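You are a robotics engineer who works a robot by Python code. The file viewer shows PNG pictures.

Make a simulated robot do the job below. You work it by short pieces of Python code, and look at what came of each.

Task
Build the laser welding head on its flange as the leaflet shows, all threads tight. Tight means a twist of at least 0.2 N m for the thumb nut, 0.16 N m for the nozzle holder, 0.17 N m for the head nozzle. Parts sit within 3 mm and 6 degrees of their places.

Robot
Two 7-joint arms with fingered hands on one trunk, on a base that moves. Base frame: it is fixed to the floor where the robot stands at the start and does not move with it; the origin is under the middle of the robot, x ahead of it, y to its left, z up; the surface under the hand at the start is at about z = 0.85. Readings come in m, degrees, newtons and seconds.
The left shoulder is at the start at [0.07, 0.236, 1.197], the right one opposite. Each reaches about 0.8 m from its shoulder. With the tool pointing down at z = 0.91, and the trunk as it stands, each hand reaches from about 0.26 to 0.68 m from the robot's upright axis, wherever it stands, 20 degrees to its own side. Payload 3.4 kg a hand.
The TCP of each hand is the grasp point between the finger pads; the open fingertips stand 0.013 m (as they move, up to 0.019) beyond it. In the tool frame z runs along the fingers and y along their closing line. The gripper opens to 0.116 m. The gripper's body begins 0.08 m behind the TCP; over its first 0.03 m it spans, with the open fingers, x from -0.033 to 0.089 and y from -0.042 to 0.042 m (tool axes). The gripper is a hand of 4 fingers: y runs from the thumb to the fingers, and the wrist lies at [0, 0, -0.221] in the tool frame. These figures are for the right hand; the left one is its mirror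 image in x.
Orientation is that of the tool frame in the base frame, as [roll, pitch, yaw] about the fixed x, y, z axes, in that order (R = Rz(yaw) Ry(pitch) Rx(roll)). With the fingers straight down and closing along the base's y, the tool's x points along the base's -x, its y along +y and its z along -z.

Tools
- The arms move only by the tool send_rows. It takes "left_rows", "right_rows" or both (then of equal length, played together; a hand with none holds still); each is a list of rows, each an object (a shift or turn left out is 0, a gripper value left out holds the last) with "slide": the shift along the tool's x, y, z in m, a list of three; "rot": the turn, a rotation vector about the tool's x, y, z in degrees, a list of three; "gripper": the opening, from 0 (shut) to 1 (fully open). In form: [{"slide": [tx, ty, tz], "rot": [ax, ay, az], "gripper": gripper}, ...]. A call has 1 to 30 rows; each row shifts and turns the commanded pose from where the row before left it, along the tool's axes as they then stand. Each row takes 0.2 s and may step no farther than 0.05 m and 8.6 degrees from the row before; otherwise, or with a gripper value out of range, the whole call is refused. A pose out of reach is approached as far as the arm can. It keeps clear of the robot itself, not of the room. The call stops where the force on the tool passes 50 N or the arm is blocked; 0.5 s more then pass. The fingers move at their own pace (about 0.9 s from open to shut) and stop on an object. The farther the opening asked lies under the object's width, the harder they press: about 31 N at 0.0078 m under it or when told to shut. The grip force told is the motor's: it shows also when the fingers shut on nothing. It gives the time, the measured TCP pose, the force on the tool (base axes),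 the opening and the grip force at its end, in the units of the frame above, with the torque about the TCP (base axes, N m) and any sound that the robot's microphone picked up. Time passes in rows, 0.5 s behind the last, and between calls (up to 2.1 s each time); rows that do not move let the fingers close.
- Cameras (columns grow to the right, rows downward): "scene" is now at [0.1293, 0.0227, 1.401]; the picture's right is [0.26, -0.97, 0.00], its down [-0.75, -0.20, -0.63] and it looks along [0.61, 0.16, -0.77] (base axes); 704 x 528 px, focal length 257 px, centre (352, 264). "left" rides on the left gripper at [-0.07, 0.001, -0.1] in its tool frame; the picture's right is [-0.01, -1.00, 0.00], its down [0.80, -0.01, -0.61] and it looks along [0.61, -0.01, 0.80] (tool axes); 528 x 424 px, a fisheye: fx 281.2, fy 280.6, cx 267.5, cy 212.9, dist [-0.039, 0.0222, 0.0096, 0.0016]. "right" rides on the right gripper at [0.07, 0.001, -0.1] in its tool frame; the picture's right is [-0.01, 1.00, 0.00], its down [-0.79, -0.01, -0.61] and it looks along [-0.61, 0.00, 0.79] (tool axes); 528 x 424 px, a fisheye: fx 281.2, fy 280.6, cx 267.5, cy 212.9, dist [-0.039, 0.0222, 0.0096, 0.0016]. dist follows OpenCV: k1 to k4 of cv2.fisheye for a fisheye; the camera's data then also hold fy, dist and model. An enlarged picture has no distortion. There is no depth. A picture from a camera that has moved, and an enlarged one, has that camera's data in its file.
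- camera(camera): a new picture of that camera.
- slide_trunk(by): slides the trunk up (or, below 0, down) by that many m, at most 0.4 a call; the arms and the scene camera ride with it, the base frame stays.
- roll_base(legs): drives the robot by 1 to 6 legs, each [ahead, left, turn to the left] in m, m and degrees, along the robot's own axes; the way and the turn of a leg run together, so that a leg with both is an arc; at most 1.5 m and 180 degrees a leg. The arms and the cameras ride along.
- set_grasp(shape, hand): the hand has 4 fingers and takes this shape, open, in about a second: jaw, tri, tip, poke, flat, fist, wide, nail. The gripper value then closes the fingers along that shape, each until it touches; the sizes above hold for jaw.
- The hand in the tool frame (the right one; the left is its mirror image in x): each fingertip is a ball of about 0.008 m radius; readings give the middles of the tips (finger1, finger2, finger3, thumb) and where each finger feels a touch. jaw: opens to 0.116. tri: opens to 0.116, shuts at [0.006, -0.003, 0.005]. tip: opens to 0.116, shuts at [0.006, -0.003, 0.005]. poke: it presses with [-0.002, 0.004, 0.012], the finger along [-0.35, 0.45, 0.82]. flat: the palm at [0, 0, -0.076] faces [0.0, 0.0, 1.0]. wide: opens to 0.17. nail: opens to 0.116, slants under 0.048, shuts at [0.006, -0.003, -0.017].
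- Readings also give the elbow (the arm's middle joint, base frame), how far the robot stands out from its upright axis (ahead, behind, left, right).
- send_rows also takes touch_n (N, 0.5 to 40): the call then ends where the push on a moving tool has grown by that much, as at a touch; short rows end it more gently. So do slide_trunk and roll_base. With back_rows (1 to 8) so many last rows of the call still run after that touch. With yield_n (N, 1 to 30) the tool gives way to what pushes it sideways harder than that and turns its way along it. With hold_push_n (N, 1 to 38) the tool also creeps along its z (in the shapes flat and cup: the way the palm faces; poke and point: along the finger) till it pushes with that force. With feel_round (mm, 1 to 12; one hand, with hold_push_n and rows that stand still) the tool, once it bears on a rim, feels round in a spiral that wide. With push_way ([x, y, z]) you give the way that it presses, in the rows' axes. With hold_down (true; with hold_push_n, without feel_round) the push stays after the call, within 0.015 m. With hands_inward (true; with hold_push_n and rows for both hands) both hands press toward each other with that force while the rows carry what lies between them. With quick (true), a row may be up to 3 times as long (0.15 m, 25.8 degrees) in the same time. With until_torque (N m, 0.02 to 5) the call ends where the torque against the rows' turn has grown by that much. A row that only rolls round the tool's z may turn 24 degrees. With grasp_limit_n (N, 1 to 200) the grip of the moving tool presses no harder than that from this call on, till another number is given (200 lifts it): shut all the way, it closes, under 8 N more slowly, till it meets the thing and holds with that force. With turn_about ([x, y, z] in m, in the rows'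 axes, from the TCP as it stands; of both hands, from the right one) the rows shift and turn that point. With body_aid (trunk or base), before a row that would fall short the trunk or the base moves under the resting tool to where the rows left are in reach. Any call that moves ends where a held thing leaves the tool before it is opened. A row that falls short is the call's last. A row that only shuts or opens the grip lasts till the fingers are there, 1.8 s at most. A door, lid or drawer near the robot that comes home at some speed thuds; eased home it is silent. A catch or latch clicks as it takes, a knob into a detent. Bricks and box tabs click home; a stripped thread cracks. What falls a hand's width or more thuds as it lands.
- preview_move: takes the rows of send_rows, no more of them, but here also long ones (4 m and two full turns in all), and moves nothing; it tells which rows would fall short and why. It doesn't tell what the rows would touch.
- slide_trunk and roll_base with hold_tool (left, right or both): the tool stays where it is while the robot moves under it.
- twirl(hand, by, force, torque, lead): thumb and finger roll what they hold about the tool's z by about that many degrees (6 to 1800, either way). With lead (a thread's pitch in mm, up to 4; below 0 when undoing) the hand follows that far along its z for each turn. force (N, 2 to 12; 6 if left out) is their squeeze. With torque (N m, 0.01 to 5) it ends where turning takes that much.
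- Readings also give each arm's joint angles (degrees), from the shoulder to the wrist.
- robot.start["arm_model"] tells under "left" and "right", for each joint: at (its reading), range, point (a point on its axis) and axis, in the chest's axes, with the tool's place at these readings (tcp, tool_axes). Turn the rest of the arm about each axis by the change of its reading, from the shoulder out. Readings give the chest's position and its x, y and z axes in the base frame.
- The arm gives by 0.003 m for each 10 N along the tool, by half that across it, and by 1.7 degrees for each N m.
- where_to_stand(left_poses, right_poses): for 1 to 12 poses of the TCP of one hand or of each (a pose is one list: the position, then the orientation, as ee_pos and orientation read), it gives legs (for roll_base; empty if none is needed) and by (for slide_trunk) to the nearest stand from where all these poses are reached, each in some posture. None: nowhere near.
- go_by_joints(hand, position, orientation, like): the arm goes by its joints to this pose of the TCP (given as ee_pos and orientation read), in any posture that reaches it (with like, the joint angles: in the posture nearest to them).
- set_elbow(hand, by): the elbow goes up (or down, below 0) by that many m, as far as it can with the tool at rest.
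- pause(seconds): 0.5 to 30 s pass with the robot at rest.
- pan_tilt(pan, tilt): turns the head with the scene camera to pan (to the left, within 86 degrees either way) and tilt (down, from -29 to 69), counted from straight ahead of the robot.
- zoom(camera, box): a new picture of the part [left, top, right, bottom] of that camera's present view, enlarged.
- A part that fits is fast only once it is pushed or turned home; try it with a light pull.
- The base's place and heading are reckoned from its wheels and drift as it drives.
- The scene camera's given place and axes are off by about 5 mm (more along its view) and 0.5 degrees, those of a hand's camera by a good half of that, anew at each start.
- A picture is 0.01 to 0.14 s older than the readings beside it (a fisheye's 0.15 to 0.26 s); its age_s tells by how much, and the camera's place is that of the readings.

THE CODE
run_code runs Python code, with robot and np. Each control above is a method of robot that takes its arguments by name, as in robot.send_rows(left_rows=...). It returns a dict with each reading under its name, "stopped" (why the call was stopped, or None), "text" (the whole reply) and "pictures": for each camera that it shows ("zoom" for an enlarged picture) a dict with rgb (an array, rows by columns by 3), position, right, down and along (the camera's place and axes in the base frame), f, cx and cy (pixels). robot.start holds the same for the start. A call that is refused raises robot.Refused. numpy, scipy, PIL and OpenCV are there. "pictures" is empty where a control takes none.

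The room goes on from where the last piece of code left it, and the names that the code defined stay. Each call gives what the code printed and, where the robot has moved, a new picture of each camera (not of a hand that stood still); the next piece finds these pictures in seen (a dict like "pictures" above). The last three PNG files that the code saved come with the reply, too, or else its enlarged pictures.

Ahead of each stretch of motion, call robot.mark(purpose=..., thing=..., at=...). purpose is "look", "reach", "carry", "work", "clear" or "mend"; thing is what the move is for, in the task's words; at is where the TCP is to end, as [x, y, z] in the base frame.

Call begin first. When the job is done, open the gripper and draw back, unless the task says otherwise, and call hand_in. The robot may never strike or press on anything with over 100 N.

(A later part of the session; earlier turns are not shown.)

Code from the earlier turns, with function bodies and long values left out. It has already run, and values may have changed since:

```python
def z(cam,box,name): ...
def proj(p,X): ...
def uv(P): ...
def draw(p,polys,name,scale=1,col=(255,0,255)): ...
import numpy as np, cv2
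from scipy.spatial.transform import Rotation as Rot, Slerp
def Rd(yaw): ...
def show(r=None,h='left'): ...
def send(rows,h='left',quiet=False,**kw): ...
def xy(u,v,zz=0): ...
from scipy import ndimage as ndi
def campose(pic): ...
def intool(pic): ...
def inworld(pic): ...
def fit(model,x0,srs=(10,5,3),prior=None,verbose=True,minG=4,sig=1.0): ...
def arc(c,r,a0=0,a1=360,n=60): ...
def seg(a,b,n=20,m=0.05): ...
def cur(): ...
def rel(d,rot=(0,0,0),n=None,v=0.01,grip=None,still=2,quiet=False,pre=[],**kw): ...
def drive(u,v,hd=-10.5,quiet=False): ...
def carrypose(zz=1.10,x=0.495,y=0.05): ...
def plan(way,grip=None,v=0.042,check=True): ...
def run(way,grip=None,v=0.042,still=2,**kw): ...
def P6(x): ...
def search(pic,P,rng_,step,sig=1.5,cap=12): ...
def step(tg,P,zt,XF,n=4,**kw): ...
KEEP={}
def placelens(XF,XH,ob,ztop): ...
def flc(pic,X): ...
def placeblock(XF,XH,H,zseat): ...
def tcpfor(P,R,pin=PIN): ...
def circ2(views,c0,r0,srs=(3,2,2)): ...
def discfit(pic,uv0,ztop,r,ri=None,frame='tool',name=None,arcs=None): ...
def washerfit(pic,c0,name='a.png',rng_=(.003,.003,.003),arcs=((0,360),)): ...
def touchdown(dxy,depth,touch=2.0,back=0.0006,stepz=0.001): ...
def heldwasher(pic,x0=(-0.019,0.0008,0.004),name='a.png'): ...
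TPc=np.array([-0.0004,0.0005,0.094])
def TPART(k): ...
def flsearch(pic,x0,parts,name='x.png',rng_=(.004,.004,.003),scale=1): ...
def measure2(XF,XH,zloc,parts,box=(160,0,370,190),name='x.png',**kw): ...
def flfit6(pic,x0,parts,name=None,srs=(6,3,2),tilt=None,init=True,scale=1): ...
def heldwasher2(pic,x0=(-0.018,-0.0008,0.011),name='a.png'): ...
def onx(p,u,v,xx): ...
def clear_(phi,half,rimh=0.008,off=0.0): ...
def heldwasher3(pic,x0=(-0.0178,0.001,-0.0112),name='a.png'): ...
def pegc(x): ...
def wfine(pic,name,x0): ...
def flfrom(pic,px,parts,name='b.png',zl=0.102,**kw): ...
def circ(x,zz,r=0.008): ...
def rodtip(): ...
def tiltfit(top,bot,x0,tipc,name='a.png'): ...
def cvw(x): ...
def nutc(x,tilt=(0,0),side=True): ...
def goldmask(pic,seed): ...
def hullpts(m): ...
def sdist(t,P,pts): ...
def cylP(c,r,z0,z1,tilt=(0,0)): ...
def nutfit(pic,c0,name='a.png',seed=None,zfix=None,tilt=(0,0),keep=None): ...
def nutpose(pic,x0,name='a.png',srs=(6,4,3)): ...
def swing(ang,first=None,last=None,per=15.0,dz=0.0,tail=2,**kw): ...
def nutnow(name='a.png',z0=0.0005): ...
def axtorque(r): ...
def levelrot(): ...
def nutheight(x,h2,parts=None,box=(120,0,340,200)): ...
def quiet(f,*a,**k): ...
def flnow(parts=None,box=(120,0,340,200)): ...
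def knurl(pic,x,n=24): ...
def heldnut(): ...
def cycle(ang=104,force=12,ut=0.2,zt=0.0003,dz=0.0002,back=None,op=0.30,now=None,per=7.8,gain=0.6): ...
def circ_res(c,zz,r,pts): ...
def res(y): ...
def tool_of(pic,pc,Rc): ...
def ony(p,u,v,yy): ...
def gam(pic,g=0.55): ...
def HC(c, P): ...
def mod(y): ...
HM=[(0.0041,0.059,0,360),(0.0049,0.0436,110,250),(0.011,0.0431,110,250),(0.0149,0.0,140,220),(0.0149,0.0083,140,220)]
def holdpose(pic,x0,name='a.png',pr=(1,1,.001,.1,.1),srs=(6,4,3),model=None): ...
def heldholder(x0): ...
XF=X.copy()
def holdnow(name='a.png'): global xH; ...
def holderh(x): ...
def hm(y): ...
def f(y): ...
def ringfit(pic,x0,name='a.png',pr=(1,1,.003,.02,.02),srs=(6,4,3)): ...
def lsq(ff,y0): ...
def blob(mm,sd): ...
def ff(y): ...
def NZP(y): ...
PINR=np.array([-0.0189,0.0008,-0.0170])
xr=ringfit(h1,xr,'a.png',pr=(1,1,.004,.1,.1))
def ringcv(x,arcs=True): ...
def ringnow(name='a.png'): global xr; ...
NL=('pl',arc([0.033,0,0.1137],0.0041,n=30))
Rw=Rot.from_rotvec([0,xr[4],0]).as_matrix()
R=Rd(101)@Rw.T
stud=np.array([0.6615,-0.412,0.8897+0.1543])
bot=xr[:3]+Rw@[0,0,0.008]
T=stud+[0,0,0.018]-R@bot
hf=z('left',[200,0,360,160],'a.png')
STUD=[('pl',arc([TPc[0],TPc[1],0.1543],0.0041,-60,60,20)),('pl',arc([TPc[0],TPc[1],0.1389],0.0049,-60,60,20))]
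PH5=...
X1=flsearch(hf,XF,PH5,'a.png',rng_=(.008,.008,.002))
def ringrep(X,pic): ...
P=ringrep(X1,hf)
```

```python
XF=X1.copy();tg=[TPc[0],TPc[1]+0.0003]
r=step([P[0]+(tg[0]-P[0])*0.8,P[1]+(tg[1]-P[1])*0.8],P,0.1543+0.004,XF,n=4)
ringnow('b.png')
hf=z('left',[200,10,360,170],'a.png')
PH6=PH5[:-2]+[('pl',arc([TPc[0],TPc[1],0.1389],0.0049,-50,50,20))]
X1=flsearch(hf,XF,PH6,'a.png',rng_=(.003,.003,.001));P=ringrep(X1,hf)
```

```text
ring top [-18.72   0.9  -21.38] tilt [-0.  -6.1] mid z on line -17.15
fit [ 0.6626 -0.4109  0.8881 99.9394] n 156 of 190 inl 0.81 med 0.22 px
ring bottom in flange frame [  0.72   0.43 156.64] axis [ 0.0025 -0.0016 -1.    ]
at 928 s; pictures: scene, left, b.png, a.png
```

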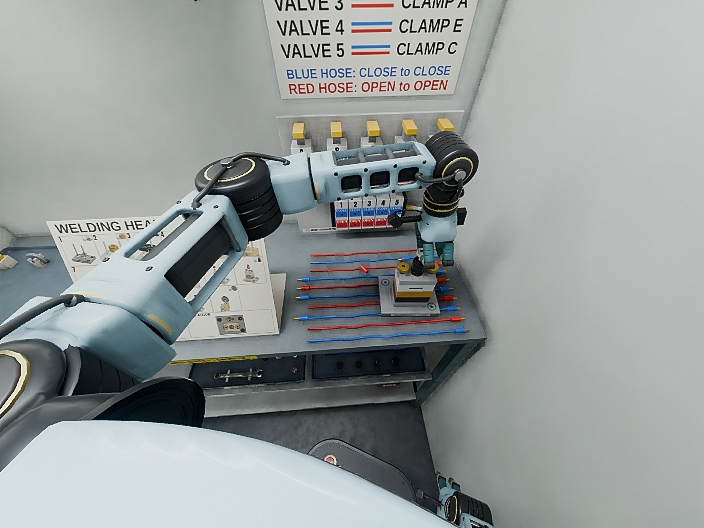

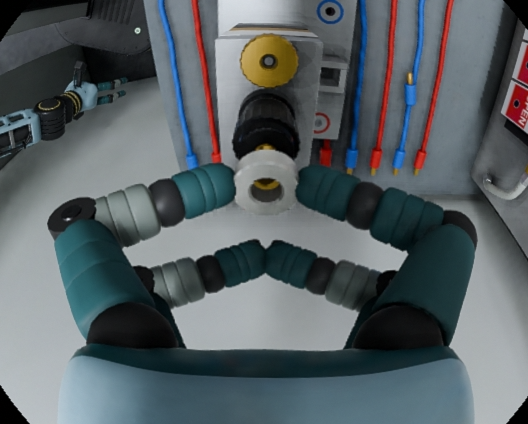

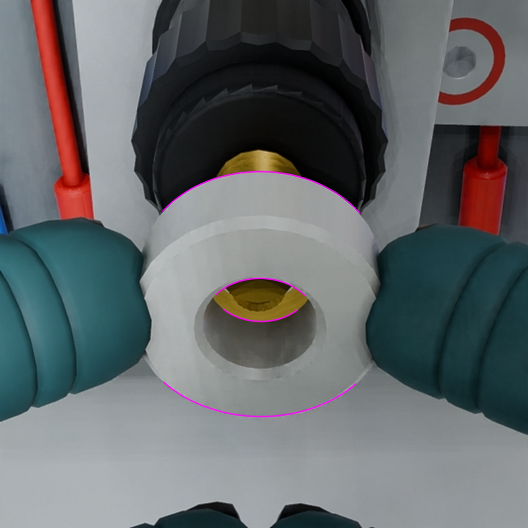

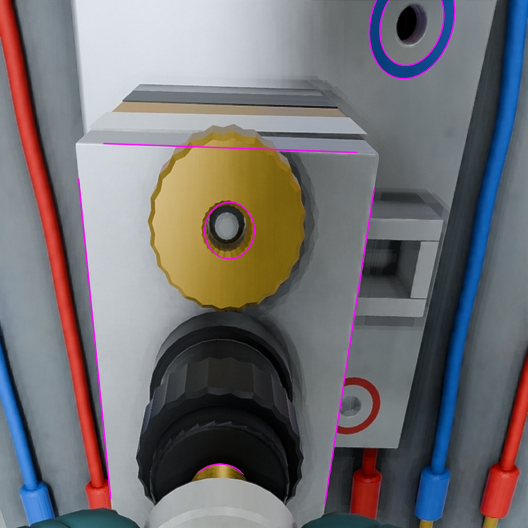

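```python
XF=X1.copy()
pc,Rc=cur();dn=Rc.T@[0,0,-1.];d0=Rc.T@P6(XF)[1]@[-0.0011,0.0001,0]
rows=[{'slide':(d0).tolist()},{'slide':(dn*0.001).tolist()}]+[{'slide':(dn*0.0012).tolist()}]*3+[{'slide':(dn*0.002).tolist()}]*6+[{'slide':(dn*0.001).tolist()}]*3+[{},{}]
r=send(rows,touch_n=2.5)
ringnow('b.png')
hf=z('left',[200,10,360,170],'a.png')
X1=flsearch(hf,XF,PH6[2:-1],'a.png',rng_=(.003,.003,.001));P=ringrep(XF,hf)
```

```text
t 931.5 stop stopped in row 13 (left hand): the force on the tool changed by as much as was asked; the commanded pose now lies on the row's line, as far along as the tool got | p [ 0.667  -0.4303  1.0172] yaw 101.10 z [ 0.0205 -0.1043 -0.9943] F [-0.5, 1.5, 0.9] T [-0.01, -0.04, 0.02] gap 0.012 gf 7.3
   q [85.9, 13.9, -86.0, 73.5, -93.9, 85.6, 81.6] elb [0.5312, -0.1286, 1.2309] base [0.1455, -0.3303, -11.1] chest z 1.2498
   > left_touch: [[-0.0194, 0.0118, -0.0181], -, -, [-0.0172, -0.0111, -0.0169]]
   > left joints allow a turn about the tool's z of: [250.0, -90.0]
   > stopped in row 13 (left hand): the force on the tool changed by as much as was asked; the commanded pose now lies on the row's line, as far along as the tool got
ring top [-18.92   0.95 -21.63] tilt [ 0.1 -4.5] mid z on line -17.26
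fit [ 0.6631 -0.4095  0.8904 99.6437] n 76 of 90 inl 0.76 med 0.41 px
ring bottom in flange frame [  0.9   -0.52 141.51] axis [-0.0259 -0.0047 -0.9997]
at 932 s; pictures: scene, left, b.png, a.png
```

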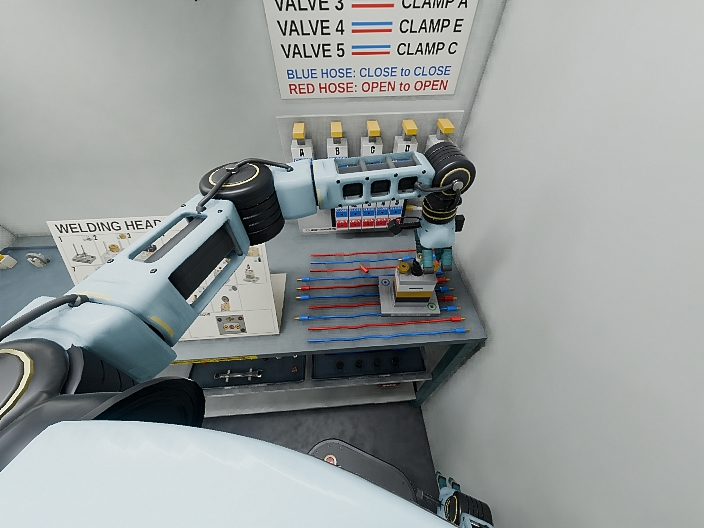

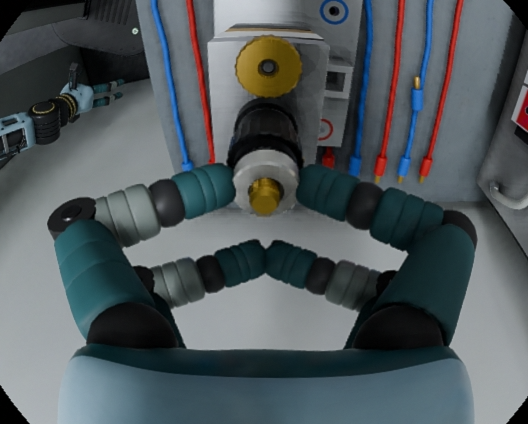

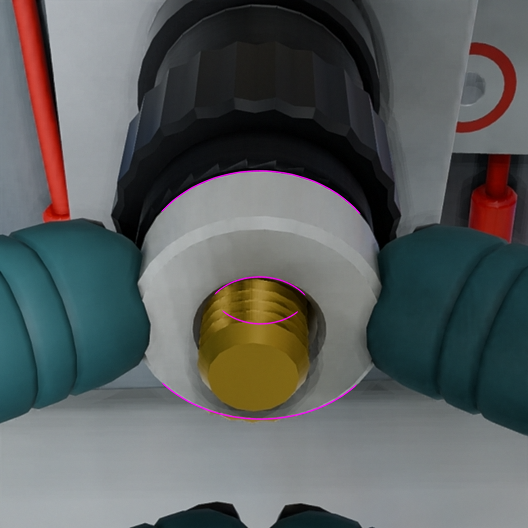

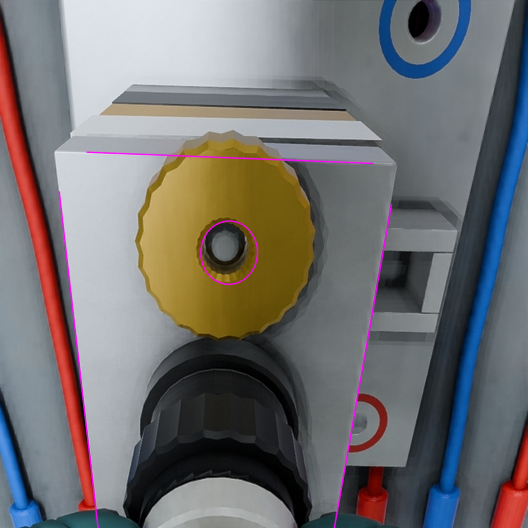

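```python
cp=carrypose(1.12,0.48,0.05)
robot.mark(purpose='clear',thing='ceramic ring',at=[float(a) for a in cp])
r=send([{'gripper':0.32},{}],quiet=True)
pc,Rc=cur()
r=run([(pc+[0,0,0.045],Rd(103)),(cp,Rd(160))],v=0.03,still=1)
ps=robot.camera(camera='scene')['pictures']['scene'];c_=proj(ps,[XF[0],XF[1],1.03])[0]
pz=z('scene',[int(c_[0]-24),int(c_[1]-18),int(c_[0]+24),int(c_[1]+18)],'a.png')
pl=robot.camera(camera='left')['pictures']['left'];c_=proj(inworld(pl),[XF[0],XF[1],1.03])[0];print(c_)
hf=z('left',[int(c_[0]-40),int(c_[1]-40),int(c_[0]+40),int(c_[1]+40)],'b.png')
```

```text
q end [ 96.  22. -81.  87. -85. 101. 147.] q2max 22 q1min 86 q4max 87 q5min -94 q6max 101 q7 82..147 elbow vmax -0.226 err 0.0000 leaf 0.256
   11 every row is in reach
t 935.6 stop None | p [ 0.6264 -0.3739  1.1209] yaw 159.80 z [ 0.0022  0.001  -1.    ] F [0.3, 0.0, -0.1] T [-0.03, 0.04, -0.04] gap 0.0366 gf 0.0
   q [95.9, 22.2, -81.2, 87.2, -85.2, 101.2, 147.0] elb [0.5304, -0.0899, 1.281] base [0.1455, -0.3304, -11.1] chest z 1.2498
   > left joints allow a turn about the tool's z of: [310.0, -20.0]
   cam-pose [ 0.6272 -0.3725  1.1205] yaw 160.03 z [ 0.0004  0.0009 -1.    ]
[238.015  183.3728]
at 936 s; pictures: scene, left, a.png, b.png
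```

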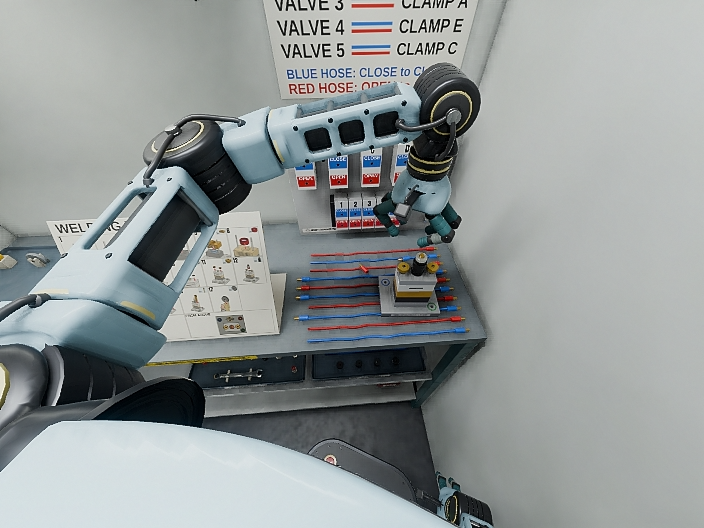

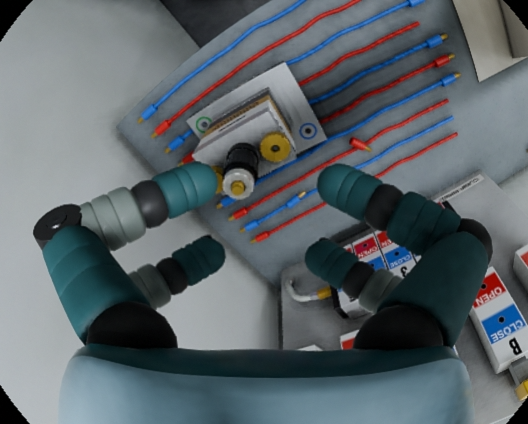

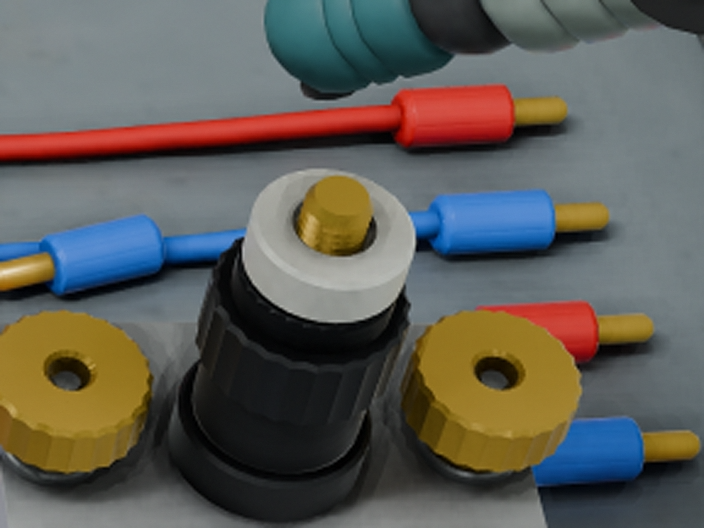

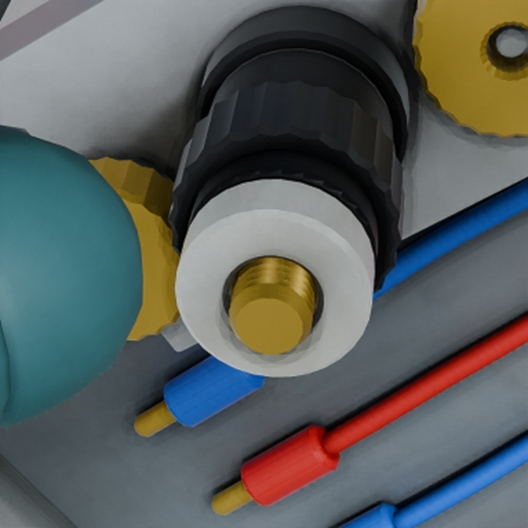

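```python
KEEP['ringon']=hf;KEEP['ringon_s']=pz
w=inworld(hf);c_,R_=P6(XF)
def cvr(y):
    A_=[arc([y[0],y[1],y[2]-0.0005],0.012,-50,110,30),arc([y[0],y[1],y[2]-0.0075],0.012,0,0,2)[:0],arc([y[3],y[4],0.1543],0.0041,n=30)]
    return A_
cw=c_+R_@[TPc[0],TPc[1],0]
pc,Rc=campose(hf);t=intool(hf);o=Rc.T@(cw+[0,0,0.1466]-pc);print(o)
a0=np.degrees(np.arctan2(-(o[1]),-0.07-o[0]))
def cvr(y): return [arc(y[:3]+[0,0,0.0005],0.012,a0+180-80,a0+180+80,30),arc(y[:3]+[0,0,0.0075],0.012,a0-50,a0+50,30),arc(y[:3]-[0,0,y[3]],0.0041,n=30)]
y0=np.array([*o,0.0077]);y0[:2]+=search(t,np.concatenate(cvr(y0)),(.004,.004,0),(.0002,.0002,1))[:2]
y=fit(lambda y:[(t,P_) for P_ in cvr(y)],y0,srs=(8,4,3),minG=1);draw(t,cvr(y),'a.png');print('ring top z',(pc+Rc@y[:3])[2]-XF[2],'stud over ring',y[3])
robot.mark(purpose='reach',thing='head nozzle',at=[0.2937,0.6533,0.863])
r=drive(0.06,0.0625)
```

```text
[0.0462 0.0247 0.0857]
fit [0.044  0.023  0.0812 0.0067] n 90 of 90 inl 0.83 med 0.22 px
ring top z 0.15117875914443557 stud over ring 0.006674692331188003
base [0.0571 0.0474] -11.7 stop None t 938.3 []
at 938 s; pictures: scene, right, left, a.png
```

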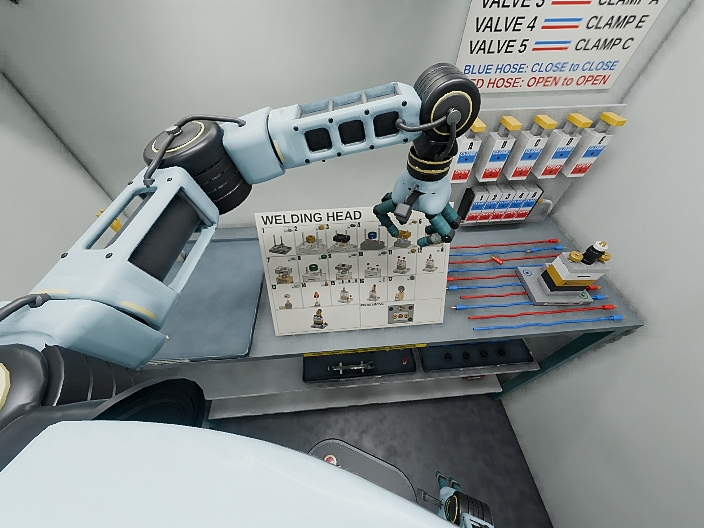

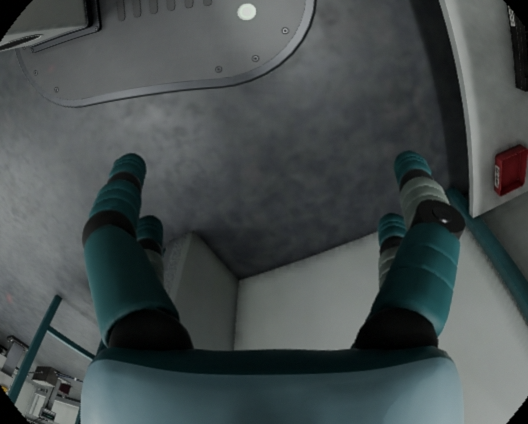

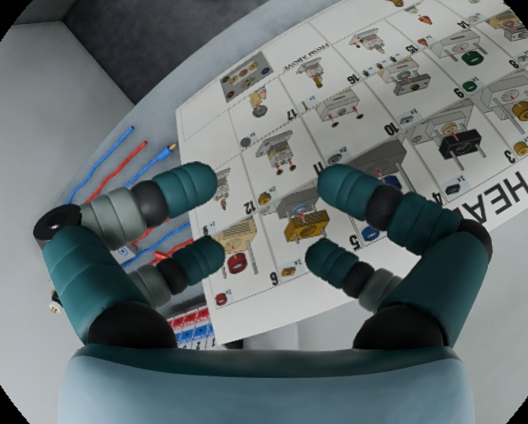

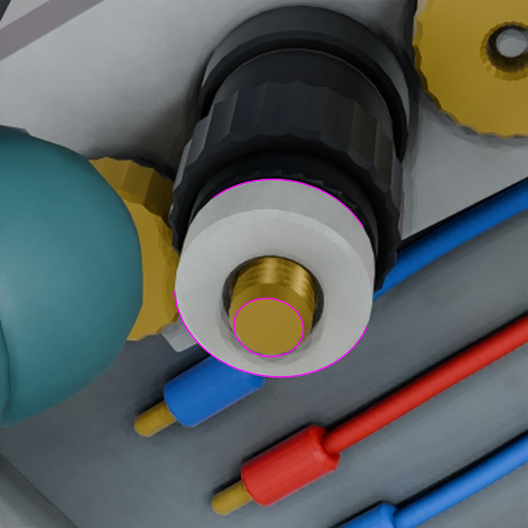

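```python
NZ=xy(0.453,0.553,0.854)
R=Rd(190);T=tcpfor([NZ[0],NZ[1],0.8634],R,PINR);print(T)
way=[(xy(0.50,0.27,1.09),Rd(170)),(T+[0,0,.11],R),(T+[0,0,.036],R)]
r=run(way,grip=0.33)
hh=z('left',[190,70,345,225],'a.png')
```

```text
[0.3129 0.6555 0.8464]
  q end [  93.  128. -117.   95.  -94.   66.   80.] q2max 133 q1min 88 q4max 134 q5min -94 q6max 101 q7 80..150 elbow vmax 0.501 err 0.0000 leaf 0.060
   21 every row is in reach
t 943.8 stop None | p [0.3123 0.6539 0.8796] yaw -169.70 z [ 0.0044 -0.0045 -1.    ] F [0.4, 0.0, 0.4] T [-0.02, 0.03, 0.01] gap 0.0366 gf 0.1
   q [91.7, 127.7, -116.8, 96.0, -93.7, 64.7, 81.2] elb [0.0622, 0.5325, 1.2331] base [0.0429, 0.0607, -11.7] chest z 1.2492
   > left_mean force: [0.0, 0.18, -0.28]
   > right_mean force: [0.01, 0.03, 0.22]
   > left joints allow a turn about the tool's z of: [250.0, -90.0]
   cam-pose [0.3125 0.6526 0.8787] yaw -169.81 z [ 0.0011 -0.0029 -1.    ]
at 944 s; pictures: scene, left, a.png
```

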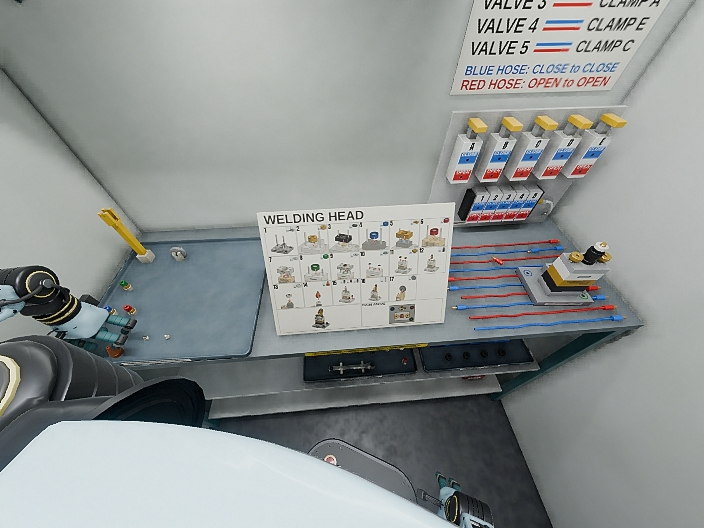

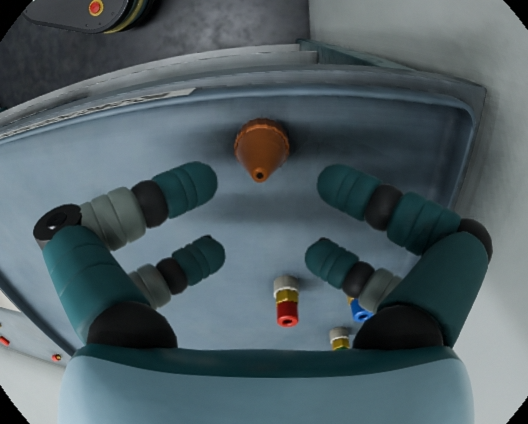

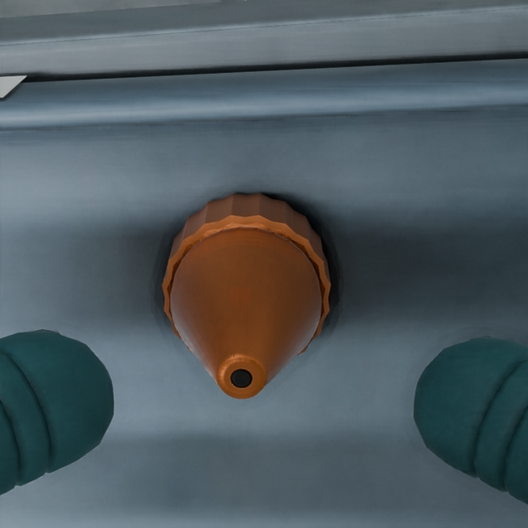

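```python
KEEP['noz1']=hh
hh=z('left',[215,100,310,195],'a.png');t=intool(hh);pc,Rc=campose(hh)
def coppermask(pic,seed):
    im=pic['rgb'].astype(float);mm=(im[...,0]>1.35*im[...,2])&(im[...,0]>1.4*im[...,1])&(im[...,0]>28)
    mm=ndi.binary_opening(mm,iterations=1);return blob(mm,[int(seed[0]),int(seed[1])])
def tipdot(pic,m):
    im=pic['rgb'].astype(float);d=m&(im[...,0]<1.25*im[...,2])&(im.mean(2)<70);d=ndi.binary_opening(d,iterations=3);lab,n_=ndi.label(d)
    k=1+np.argmax(ndi.sum(d,lab,range(1,n_+1)));cy,cx=ndi.center_of_mass(lab==k);return np.array([cx+.5,cy+.5])
mk=coppermask(hh,(255,260));pts=hullpts(mk);dot=tipdot(hh,mk);print(dot,len(pts))
zf=pc[2]-0.854
def NP(y,sh,tilt=(0,0)):
    # y: centre of the bottom face; sh: r, knurl height, tip radius, total height
    Rw=Rot.from_rotvec([tilt[0],tilt[1],0]).as_matrix()
    L=[arc([0,0,0],sh[0],n=72),arc([0,0,-sh[1]],sh[0],n=72),arc([0,0,-sh[3]+0.0005],sh[2],n=40),np.array([[0,0,-sh[3]]])]
    return [P_@Rw.T+np.array(y[:3]) for P_ in L]
def ff(y):
    L=NP([y[0],y[1],zf],y[2:6]);return np.concatenate([sdist(t,np.concatenate(L[:3]),pts),3*(proj(t,L[3])[0]-dot)])
s=lsq(ff,[-0.018,0.003,0.013,0.01,0.003,0.033]);print(s.x,s.cost,zf)
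NSH=s.x[2:6].copy();xn=np.array([*s.x[:2],zf]);draw(t,NP(xn,NSH)[:3],'a.png')
```

```text
[253.1802 430.162 ] 38
[-0.0172  0.0033  0.0127  0.0086  0.0033  0.0329] 12.576686056950022 0.024740121081556432
at 944 s; pictures: a.png
```

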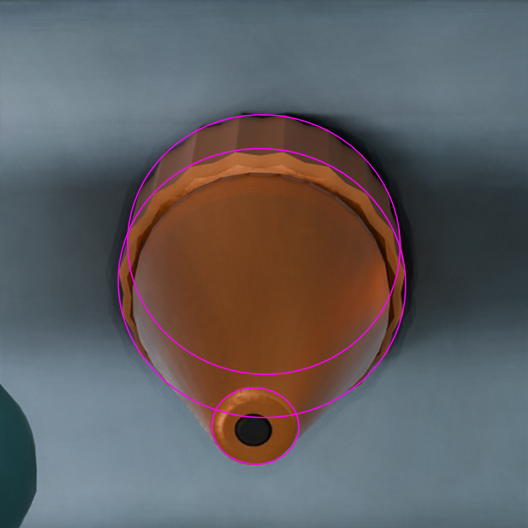

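```python
NSH[1]=0.0092
def nozfit(pic,y0,name='a.png',seed=None,zs=0.002,ts=0.01,keep=None,sh=None):
    t=intool(pic);sh=NSH if sh is None else sh;y0=np.array(y0,float)
    if len(y0)==3: y0=np.r_[y0,0,0]
    seed=proj(t,np.array([y0[:3]+[-0.005,0,-0.02]]))[0] if seed is None else seed
    mk=coppermask(pic,seed);pts=hullpts(mk);dot=tipdot(pic,mk)
    if keep is not None: pts=pts[keep(pts)]
    def ff(y):
        L=NP(y,sh,y[3:5]*30);return np.concatenate([sdist(t,np.concatenate(L[:3]),pts),3*(proj(t,L[3])[0]-dot),[(y[2]-y0[2])/zs],(y[3:5]*30-y0[3:5])/ts])
    s=lsq(ff,np.r_[y0[:3],y0[3:5]/30]);y=s.x.copy();y[3:5]*=30;draw(t,NP(y,sh,y[3:5])[:3],name)
    print('nozzle bottom',np.round(y[:3]*1000,2),'tilt',np.round(np.degrees(y[3:5]),1),'cost %.1f'%s.cost);return y
r=rel([0.0013,0.0020,0.026],rot=(0,0.6,0),n=5,grip=0.27)
hh=z('left',[200,110,335,245],'a.png');pc,Rc=campose(hh)
xn=nozfit(hh,[-0.0188,0.001,pc[2]-0.854],zs=0.0005)
```

```text
t 945.5 stop None | p [0.3121 0.6516 0.854 ] yaw -169.80 z [ 0.0115 -0.005  -0.9999] F [1.2, -0.6, -0.1] T [0.03, -0.03, -0.02] gap 0.0307 gf 0.1
   q [93.2, 125.6, -122.2, 93.4, -93.6, 60.1, 81.0] elb [0.0676, 0.5357, 1.2262] base [0.0429, 0.0607, -11.7] chest z 1.2491
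   > left_mean force: [0.25, -0.01, -0.54]
   > right_mean force: [0.3, 0.26, -0.1]
   > left joints allow a turn about the tool's z of: [250.0, -90.0]
nozzle bottom [-18.37   1.48  -1.13] tilt [ 0.5 -0.6] cost 8.5
at 945 s; pictures: scene, left, a.png
```

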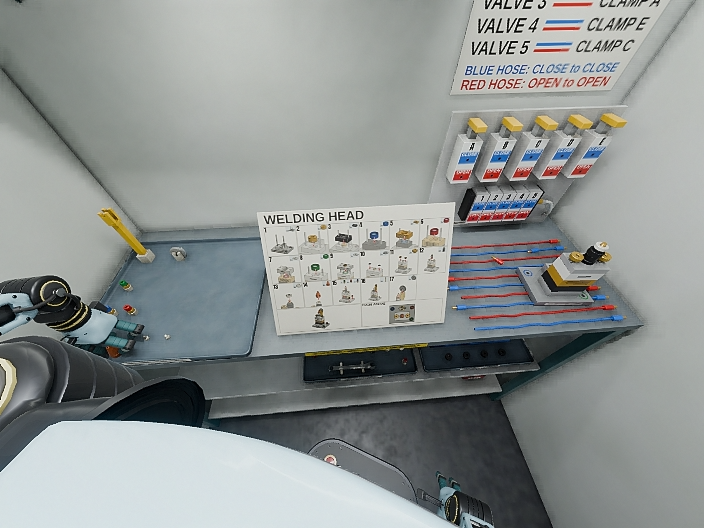

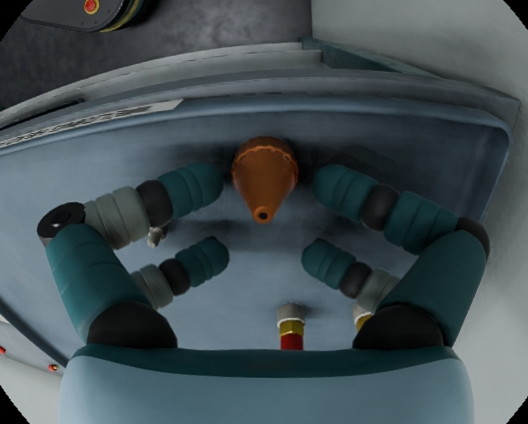

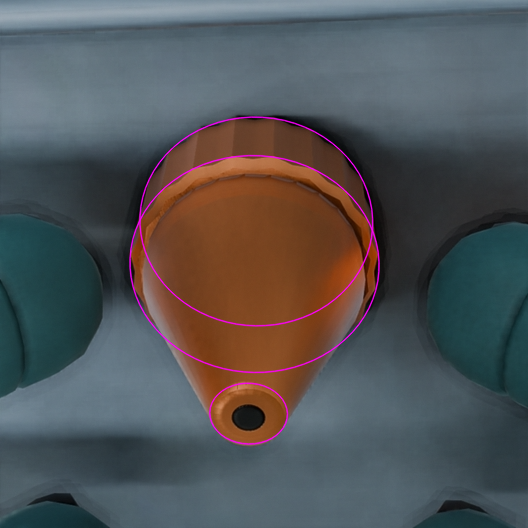

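```python
rows=[{'slide':[0.0002,0.0008,0.0025]},{'slide':[0,0,0.002]}]+[{'slide':[0,0,0.001]}]*6
r=send(rows,touch_n=2.5,quiet=True);print(r['stopped'],r['left_ee_pos'])
r=send([{},{'gripper':0.0},{},{},{}],hold_push_n=3,grasp_limit_n=4)
print(r['left_fingertips'])
hh=z('left',[200,115,335,250],'a.png');pc,Rc=campose(hh)
xn=nozfit(hh,[-0.0188,0.001,-0.009],zs=0.002,keep=lambda p:abs(p[:,0]-260)<100)
```

```text
stopped in row 8 (left hand): the force on the tool changed by as much as was asked; the commanded pose now lies on the row's line, as far along as the tool got [0.3134, 0.6523, 0.8468]
t 950.1 stop None | p [0.3128 0.6521 0.8464] yaw -169.70 z [ 0.0116 -0.005  -0.9999] F [-0.5, -0.9, 2.2] T [0.01, 0.0, -0.01] gap 0.0143 gf 4.4
   q [93.5, 124.6, -124.0, 92.2, -93.2, 58.4, 80.9] elb [0.0742, 0.5387, 1.2274] base [0.0429, 0.0607, -11.7] chest z 1.2491
   > left_mean force: [0.18, -0.13, 1.58]
   > left_touch: [[-0.0186, 0.0133, -0.0161], -, -, [-0.0195, -0.0133, -0.0158]]
   > right_mean force: [-0.16, -0.13, 0.14]
   > left joints allow a turn about the tool's z of: [250.0, -90.0]
[[-0.019, 0.0183, -0.0175], [0.0187, 0.0062, -0.0184], [0.0195, -0.0073, -0.019], [-0.0184, -0.0184, -0.0186]]
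nozzle bottom [-18.86   1.22 -10.88] tilt [0.6 0.1] cost 23.3
at 950 s; pictures: scene, left, a.png
```

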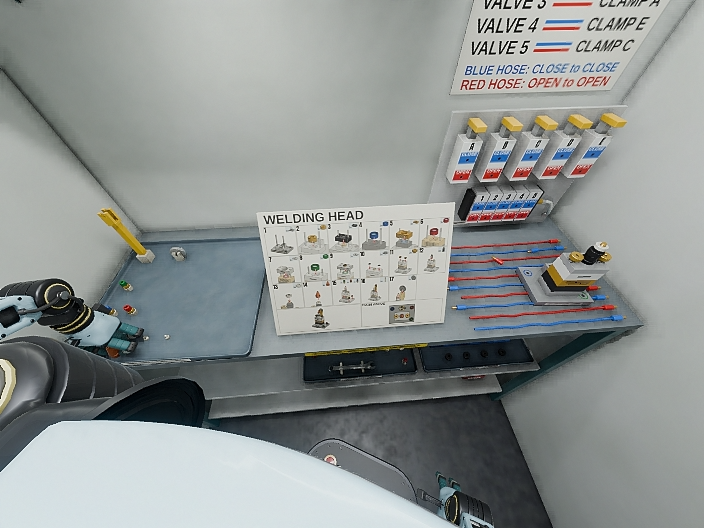

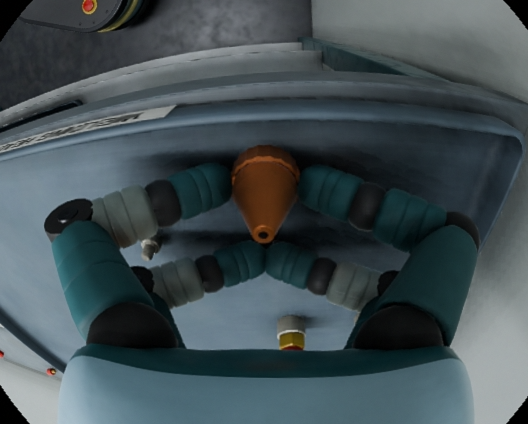

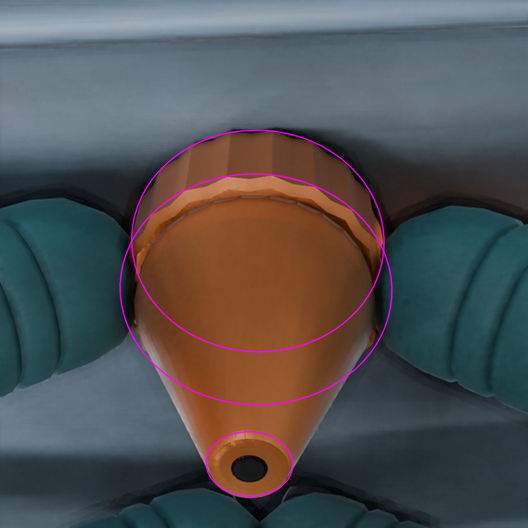

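```python
hc=z('left',[265,300,320,355],'a.png');t=intool(hc);pc,Rc=campose(hc)
g0=Rc.T@(np.array([*(pc+Rc@xn[:3])[:2]+[0.1004,0.0367],0.854])-pc);print(g0)
def cvc(y): return [arc([y[0],y[1],g0[2]],0.009,115,225,30),arc([y[0],y[1],g0[2]-0.012],0.009,100,240,30)]
y0=g0[:2]+search(t,np.concatenate(cvc(g0)),(.006,.006,0),(.0003,.0003,1))[:2]
y=fit(lambda y:[(t,P_) for P_ in cvc(y)],y0,srs=(6,4,3),minG=1);draw(t,cvc(y)+[arc([y[0],y[1],g0[2]-0.021],0.007)],'a.png')
CAPw=pc+Rc@[y[0],y[1],g0[2]];print(CAPw,uv(CAPw),'pred',pc+Rc@g0)
```

```text
[ 0.0864 -0.0174 -0.0083]
fit [ 0.0896 -0.0155] n 59 of 60 inl 0.68 med 0.30 px
[0.3972 0.6828 0.854 ] [0.5603 0.5567 0.854 ] pred [0.3937 0.6841 0.854 ]
at 950 s; pictures: a.png
```

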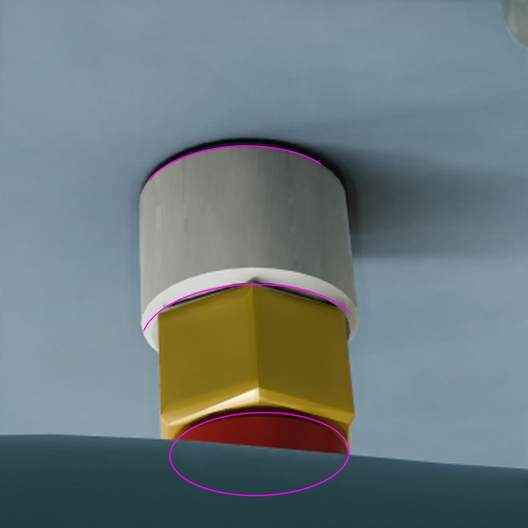

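```python
pc,Rc=cur();R=Rd(190)
T=np.array([0.3955,0.6832,0.8975])-R@[xn[0],xn[1],-0.0095];print(T,pc)
robot.mark(purpose='carry',thing='head nozzle',at=[float(a) for a in T])
mid=pc+(T-pc)*0.05;mid[2]=pc[2]+0.020
mid2=pc+(T-pc)*0.4;mid2[2]=T[2]
rows,ok=plan([(mid,Rc),(mid2,R),(T,R)],v=0.03)
rows[0]['slide'][2]+=0.002;rows[1]['slide'][2]+=0.002
r=send([{'slide':[0,0,-0.004]}]+rows+[{},{}])
print(r['left_fingertips'])
hh=z('left',[200,115,335,250],'b.png')
xn=nozfit(hh,xn,'b.png',zs=0.002,ts=0.05,keep=lambda p:abs(p[:,0]-260)<100)
hc=z('left',[225,100,305,180],'a.png')
```

```text
[0.4139 0.6877 0.888 ] [0.3118 0.6518 0.8451]
  q end [  98.  105. -121.   71.  -84.   67.   77.] q2max 125 q1min 92 q4max 93 q5min -93 q6max 67 q7 77..81 elbow vmax 0.504 err 0.0000 leaf 0.290
   7 every row is in reach
t 952.2 stop None | p [0.4138 0.6874 0.887 ] yaw -169.90 z [ 0. -0. -1.] F [0.1, -0.4, -0.7] T [0.02, 0.0, -0.02] gap 0.0137 gf 4.2
   q [95.3, 105.4, -120.0, 72.6, -83.7, 65.7, 78.1] elb [0.1667, 0.5534, 1.2328] base [0.0429, 0.0607, -11.7] chest z 1.2492
   > left_mean force: [0.41, 0.5, -0.47]
   > left_touch: [[-0.0184, 0.0131, -0.0185], -, -, [-0.0191, -0.0119, -0.0183]]
   > right_mean force: [0.31, -0.57, 0.08]
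   > left joints allow a turn about the tool's z of: [250.0, -90.0]
[[-0.019, 0.0183, -0.0175], [0.0189, 0.0068, -0.0181], [0.0195, -0.0073, -0.019], [-0.0184, -0.0184, -0.0186]]
nozzle bottom [-20.33   0.98 -10.06] tilt [ 0.9 -3.6] cost 103.6
at 952 s; pictures: scene, left, b.png, a.png
```

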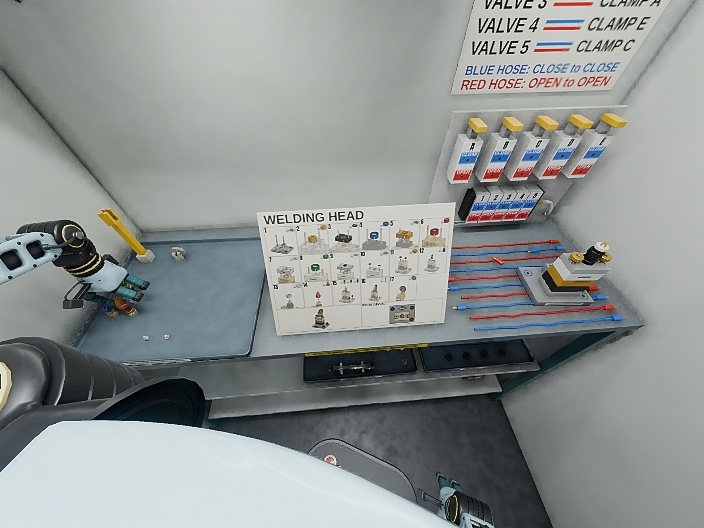

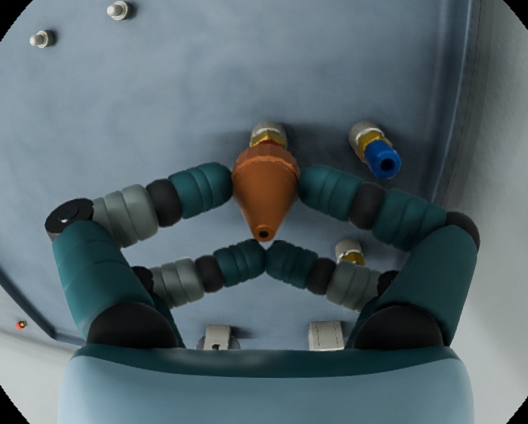

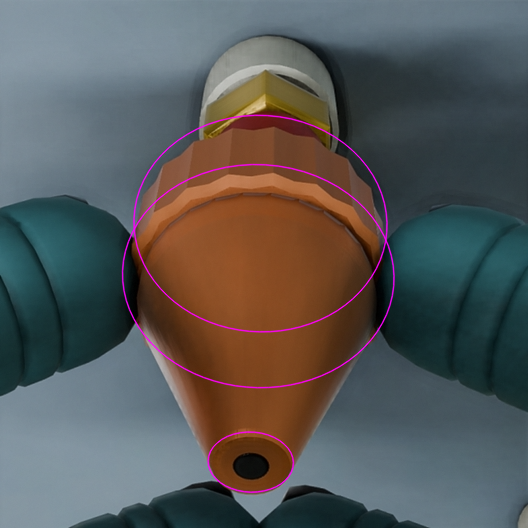

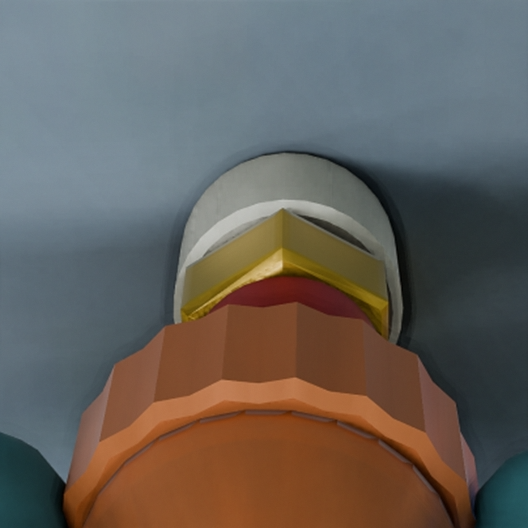

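```python
def coppermask(pic,seed):
    im=pic['rgb'].astype(float);mm=(im[...,0]>1.35*im[...,2])&(im[...,0]>1.4*im[...,1])&(im[...,0]>28)&(im[...,1]>1.12*im[...,2])
    mm=ndi.binary_opening(mm,iterations=1);return blob(mm,[int(seed[0]),int(seed[1])])
xn=nozfit(hh,[-0.0188,0.001,-0.0103,0,0],'b.png',zs=0.002,ts=0.05,keep=lambda p:abs(p[:,0]-260)<100)
t=intool(hc);pc,Rc=campose(hc);zf=pc[2]-0.854
def cvc(y): return [arc([y[0],y[1],zf],0.009,120,240,30),arc([y[0],y[1],zf-0.0105],0.009,110,250,30),arc([y[0],y[1],zf-0.0212],0.007,140,220,20)]
y0=np.array([-0.0188,0.001]);y0+=search(t,np.concatenate(cvc(y0)),(.006,.006,0),(.0003,.0003,1))[:2]
y=fit(lambda y:[(t,P_) for P_ in cvc(y)],y0,srs=(6,4,3),minG=1);draw(t,cvc(y),'a.png');print(zf)
```

```text
nozzle bottom [-20.35   1.06 -10.09] tilt [ 0.7 -3.6] cost 103.5
fit [-0.017   0.0001] n 70 of 80 inl 0.61 med 0.77 px
0.03155064794321205
at 952 s; pictures: b.png, a.png
```

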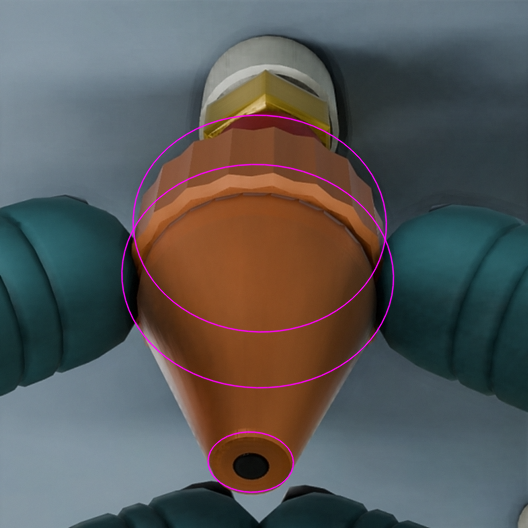

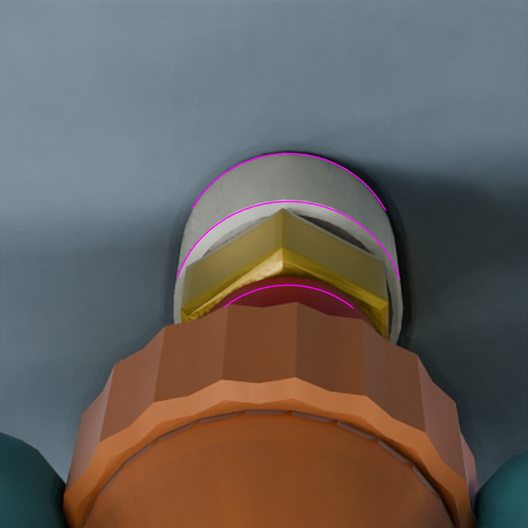

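```python
rows=[{'slide':[0.0009,-0.0006,0.003]},{'slide':[0,0,0.003]}]+[{'slide':[0,0,0.0014]}]*5+[{},{}]
r=send(rows,touch_n=11)
print(r['left_fingertips'])
hh=z('left',[195,120,340,265],'a.png')
```

```text
t 954.2 stop None | p [0.4147 0.6895 0.8764] yaw -170.00 z [-0.0003  0.0017 -1.    ] F [0.0, 1.1, 3.5] T [-0.05, 0.09, -0.01] gap 0.0143 gf 3.9
   q [94.9, 103.3, -122.7, 70.2, -81.2, 63.4, 77.0] elb [0.1738, 0.5533, 1.2316] base [0.0429, 0.0607, -11.7] chest z 1.2496
   > left_mean force: [1.32, 0.29, 3.54]
   > left_touch: [[-0.0184, 0.0125, -0.0182], -, -, [-0.0194, -0.0115, -0.0183]]
   > right_mean force: [0.72, -0.03, 0.52]
   > left joints allow a turn about the tool's z of: [250.0, -90.0]
[[-0.019, 0.0183, -0.0175], [0.0189, 0.0068, -0.0181], [0.0195, -0.0073, -0.019], [-0.0184, -0.0184, -0.0186]]
at 954 s; pictures: scene, left, a.png
```

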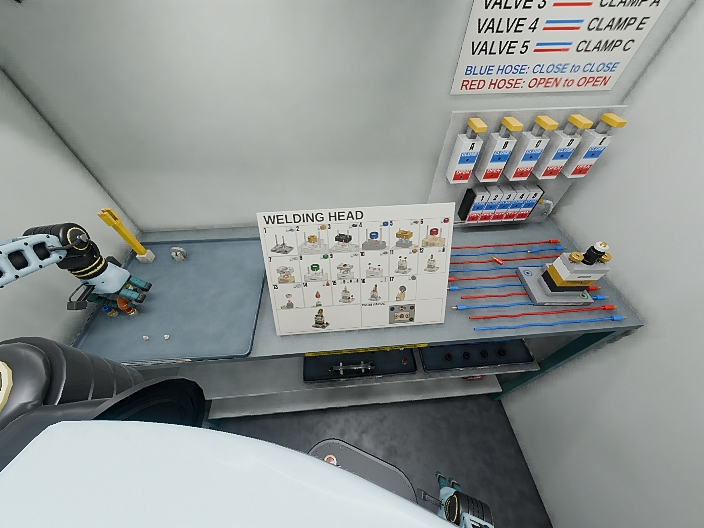

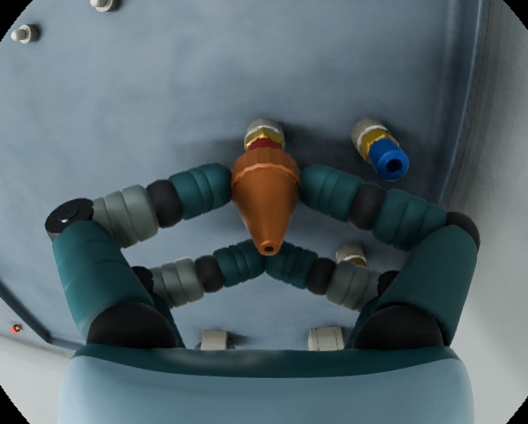

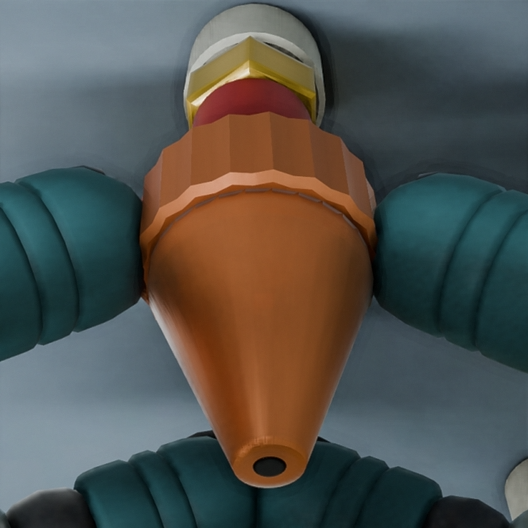

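```python
def coppermask(pic,seed):
    im=ndi.gaussian_filter(pic['rgb'].astype(float),(0.7,0.7,0));gr=im[...,1]/(im[...,0]+1e-6)
    mm=(im[...,0]>1.3*im[...,2])&(gr>0.36)&(gr<0.72)&(im[...,0]>25)&(im[...,1]>1.12*im[...,2])
    mm=ndi.binary_opening(mm,iterations=5);return blob(mm,[int(seed[0]),int(seed[1])])
xn=nozfit(hh,[-0.0188,0.001,-0.013,0,0],'a.png',zs=0.003,ts=0.3,keep=lambda p:abs(p[:,0]-260)<100)
Rw=Rot.from_rotvec([xn[3],xn[4],0]).as_matrix();print('5 mm over the bottom',xn[:3]+Rw@[0,0,-0.005])
```

```text
Traceback (most recent call last):
  File "code310", line 5, in <module>
    xn=nozfit(hh,[-0.0188,0.001,-0.013,0,0],'a.png',zs=0.003,ts=0.3,keep=lambda p:abs(p[:,0]-260)<100)
  File "code304", line 6, in nozfit
    mk=coppermask(pic,seed);pts=hullpts(mk);dot=tipdot(pic,mk)
                                                ~~~~~~^^^^^^^^
  File "code303", line 8, in tipdot
    k=1+np.argmax(ndi.sum(d,lab,range(1,n_+1)));cy,cx=ndi.center_of_mass(lab==k);return np.array([cx+.5,cy+.5])
        ~~~~~~~~~^^^^^^^^^^^^^^^^^^^^^^^^^^^^^^
ValueError: attempt to get argmax of an empty sequence
at 954 s; pictures: none, as the robot has not moved
```

```python
def coppermask(pic,seed):
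    im=ndi.gaussian_filter(pic['rgb'].astype(float),(0.7,0.7,0));gr=im[...,1]/(im[...,0]+1e-6)
    mm=(im[...,0]>1.3*im[...,2])&(gr>0.36)&(gr<0.72)&(im[...,0]>25)&(im[...,1]>1.12*im[...,2])
    m2=ndi.binary_opening(ndi.binary_fill_holes(mm),iterations=5);return blob(m2,[int(seed[0]),int(seed[1])])
xn=nozfit(hh,[-0.0188,0.001,-0.013,0,0],'a.png',zs=0.003,ts=0.3,keep=lambda p:abs(p[:,0]-260)<100)
Rw=Rot.from_rotvec([xn[3],xn[4],0]).as_matrix();print('5 mm over the bottom',xn[:3]+Rw@[0,0,-0.005])
```

```text
nozzle bottom [-24.2    2.53 -15.71] tilt [ -4.5 -11.8] cost 100.5
5 mm over the bottom [-0.0232  0.0021 -0.0206]
at 954 s; pictures: a.png
```

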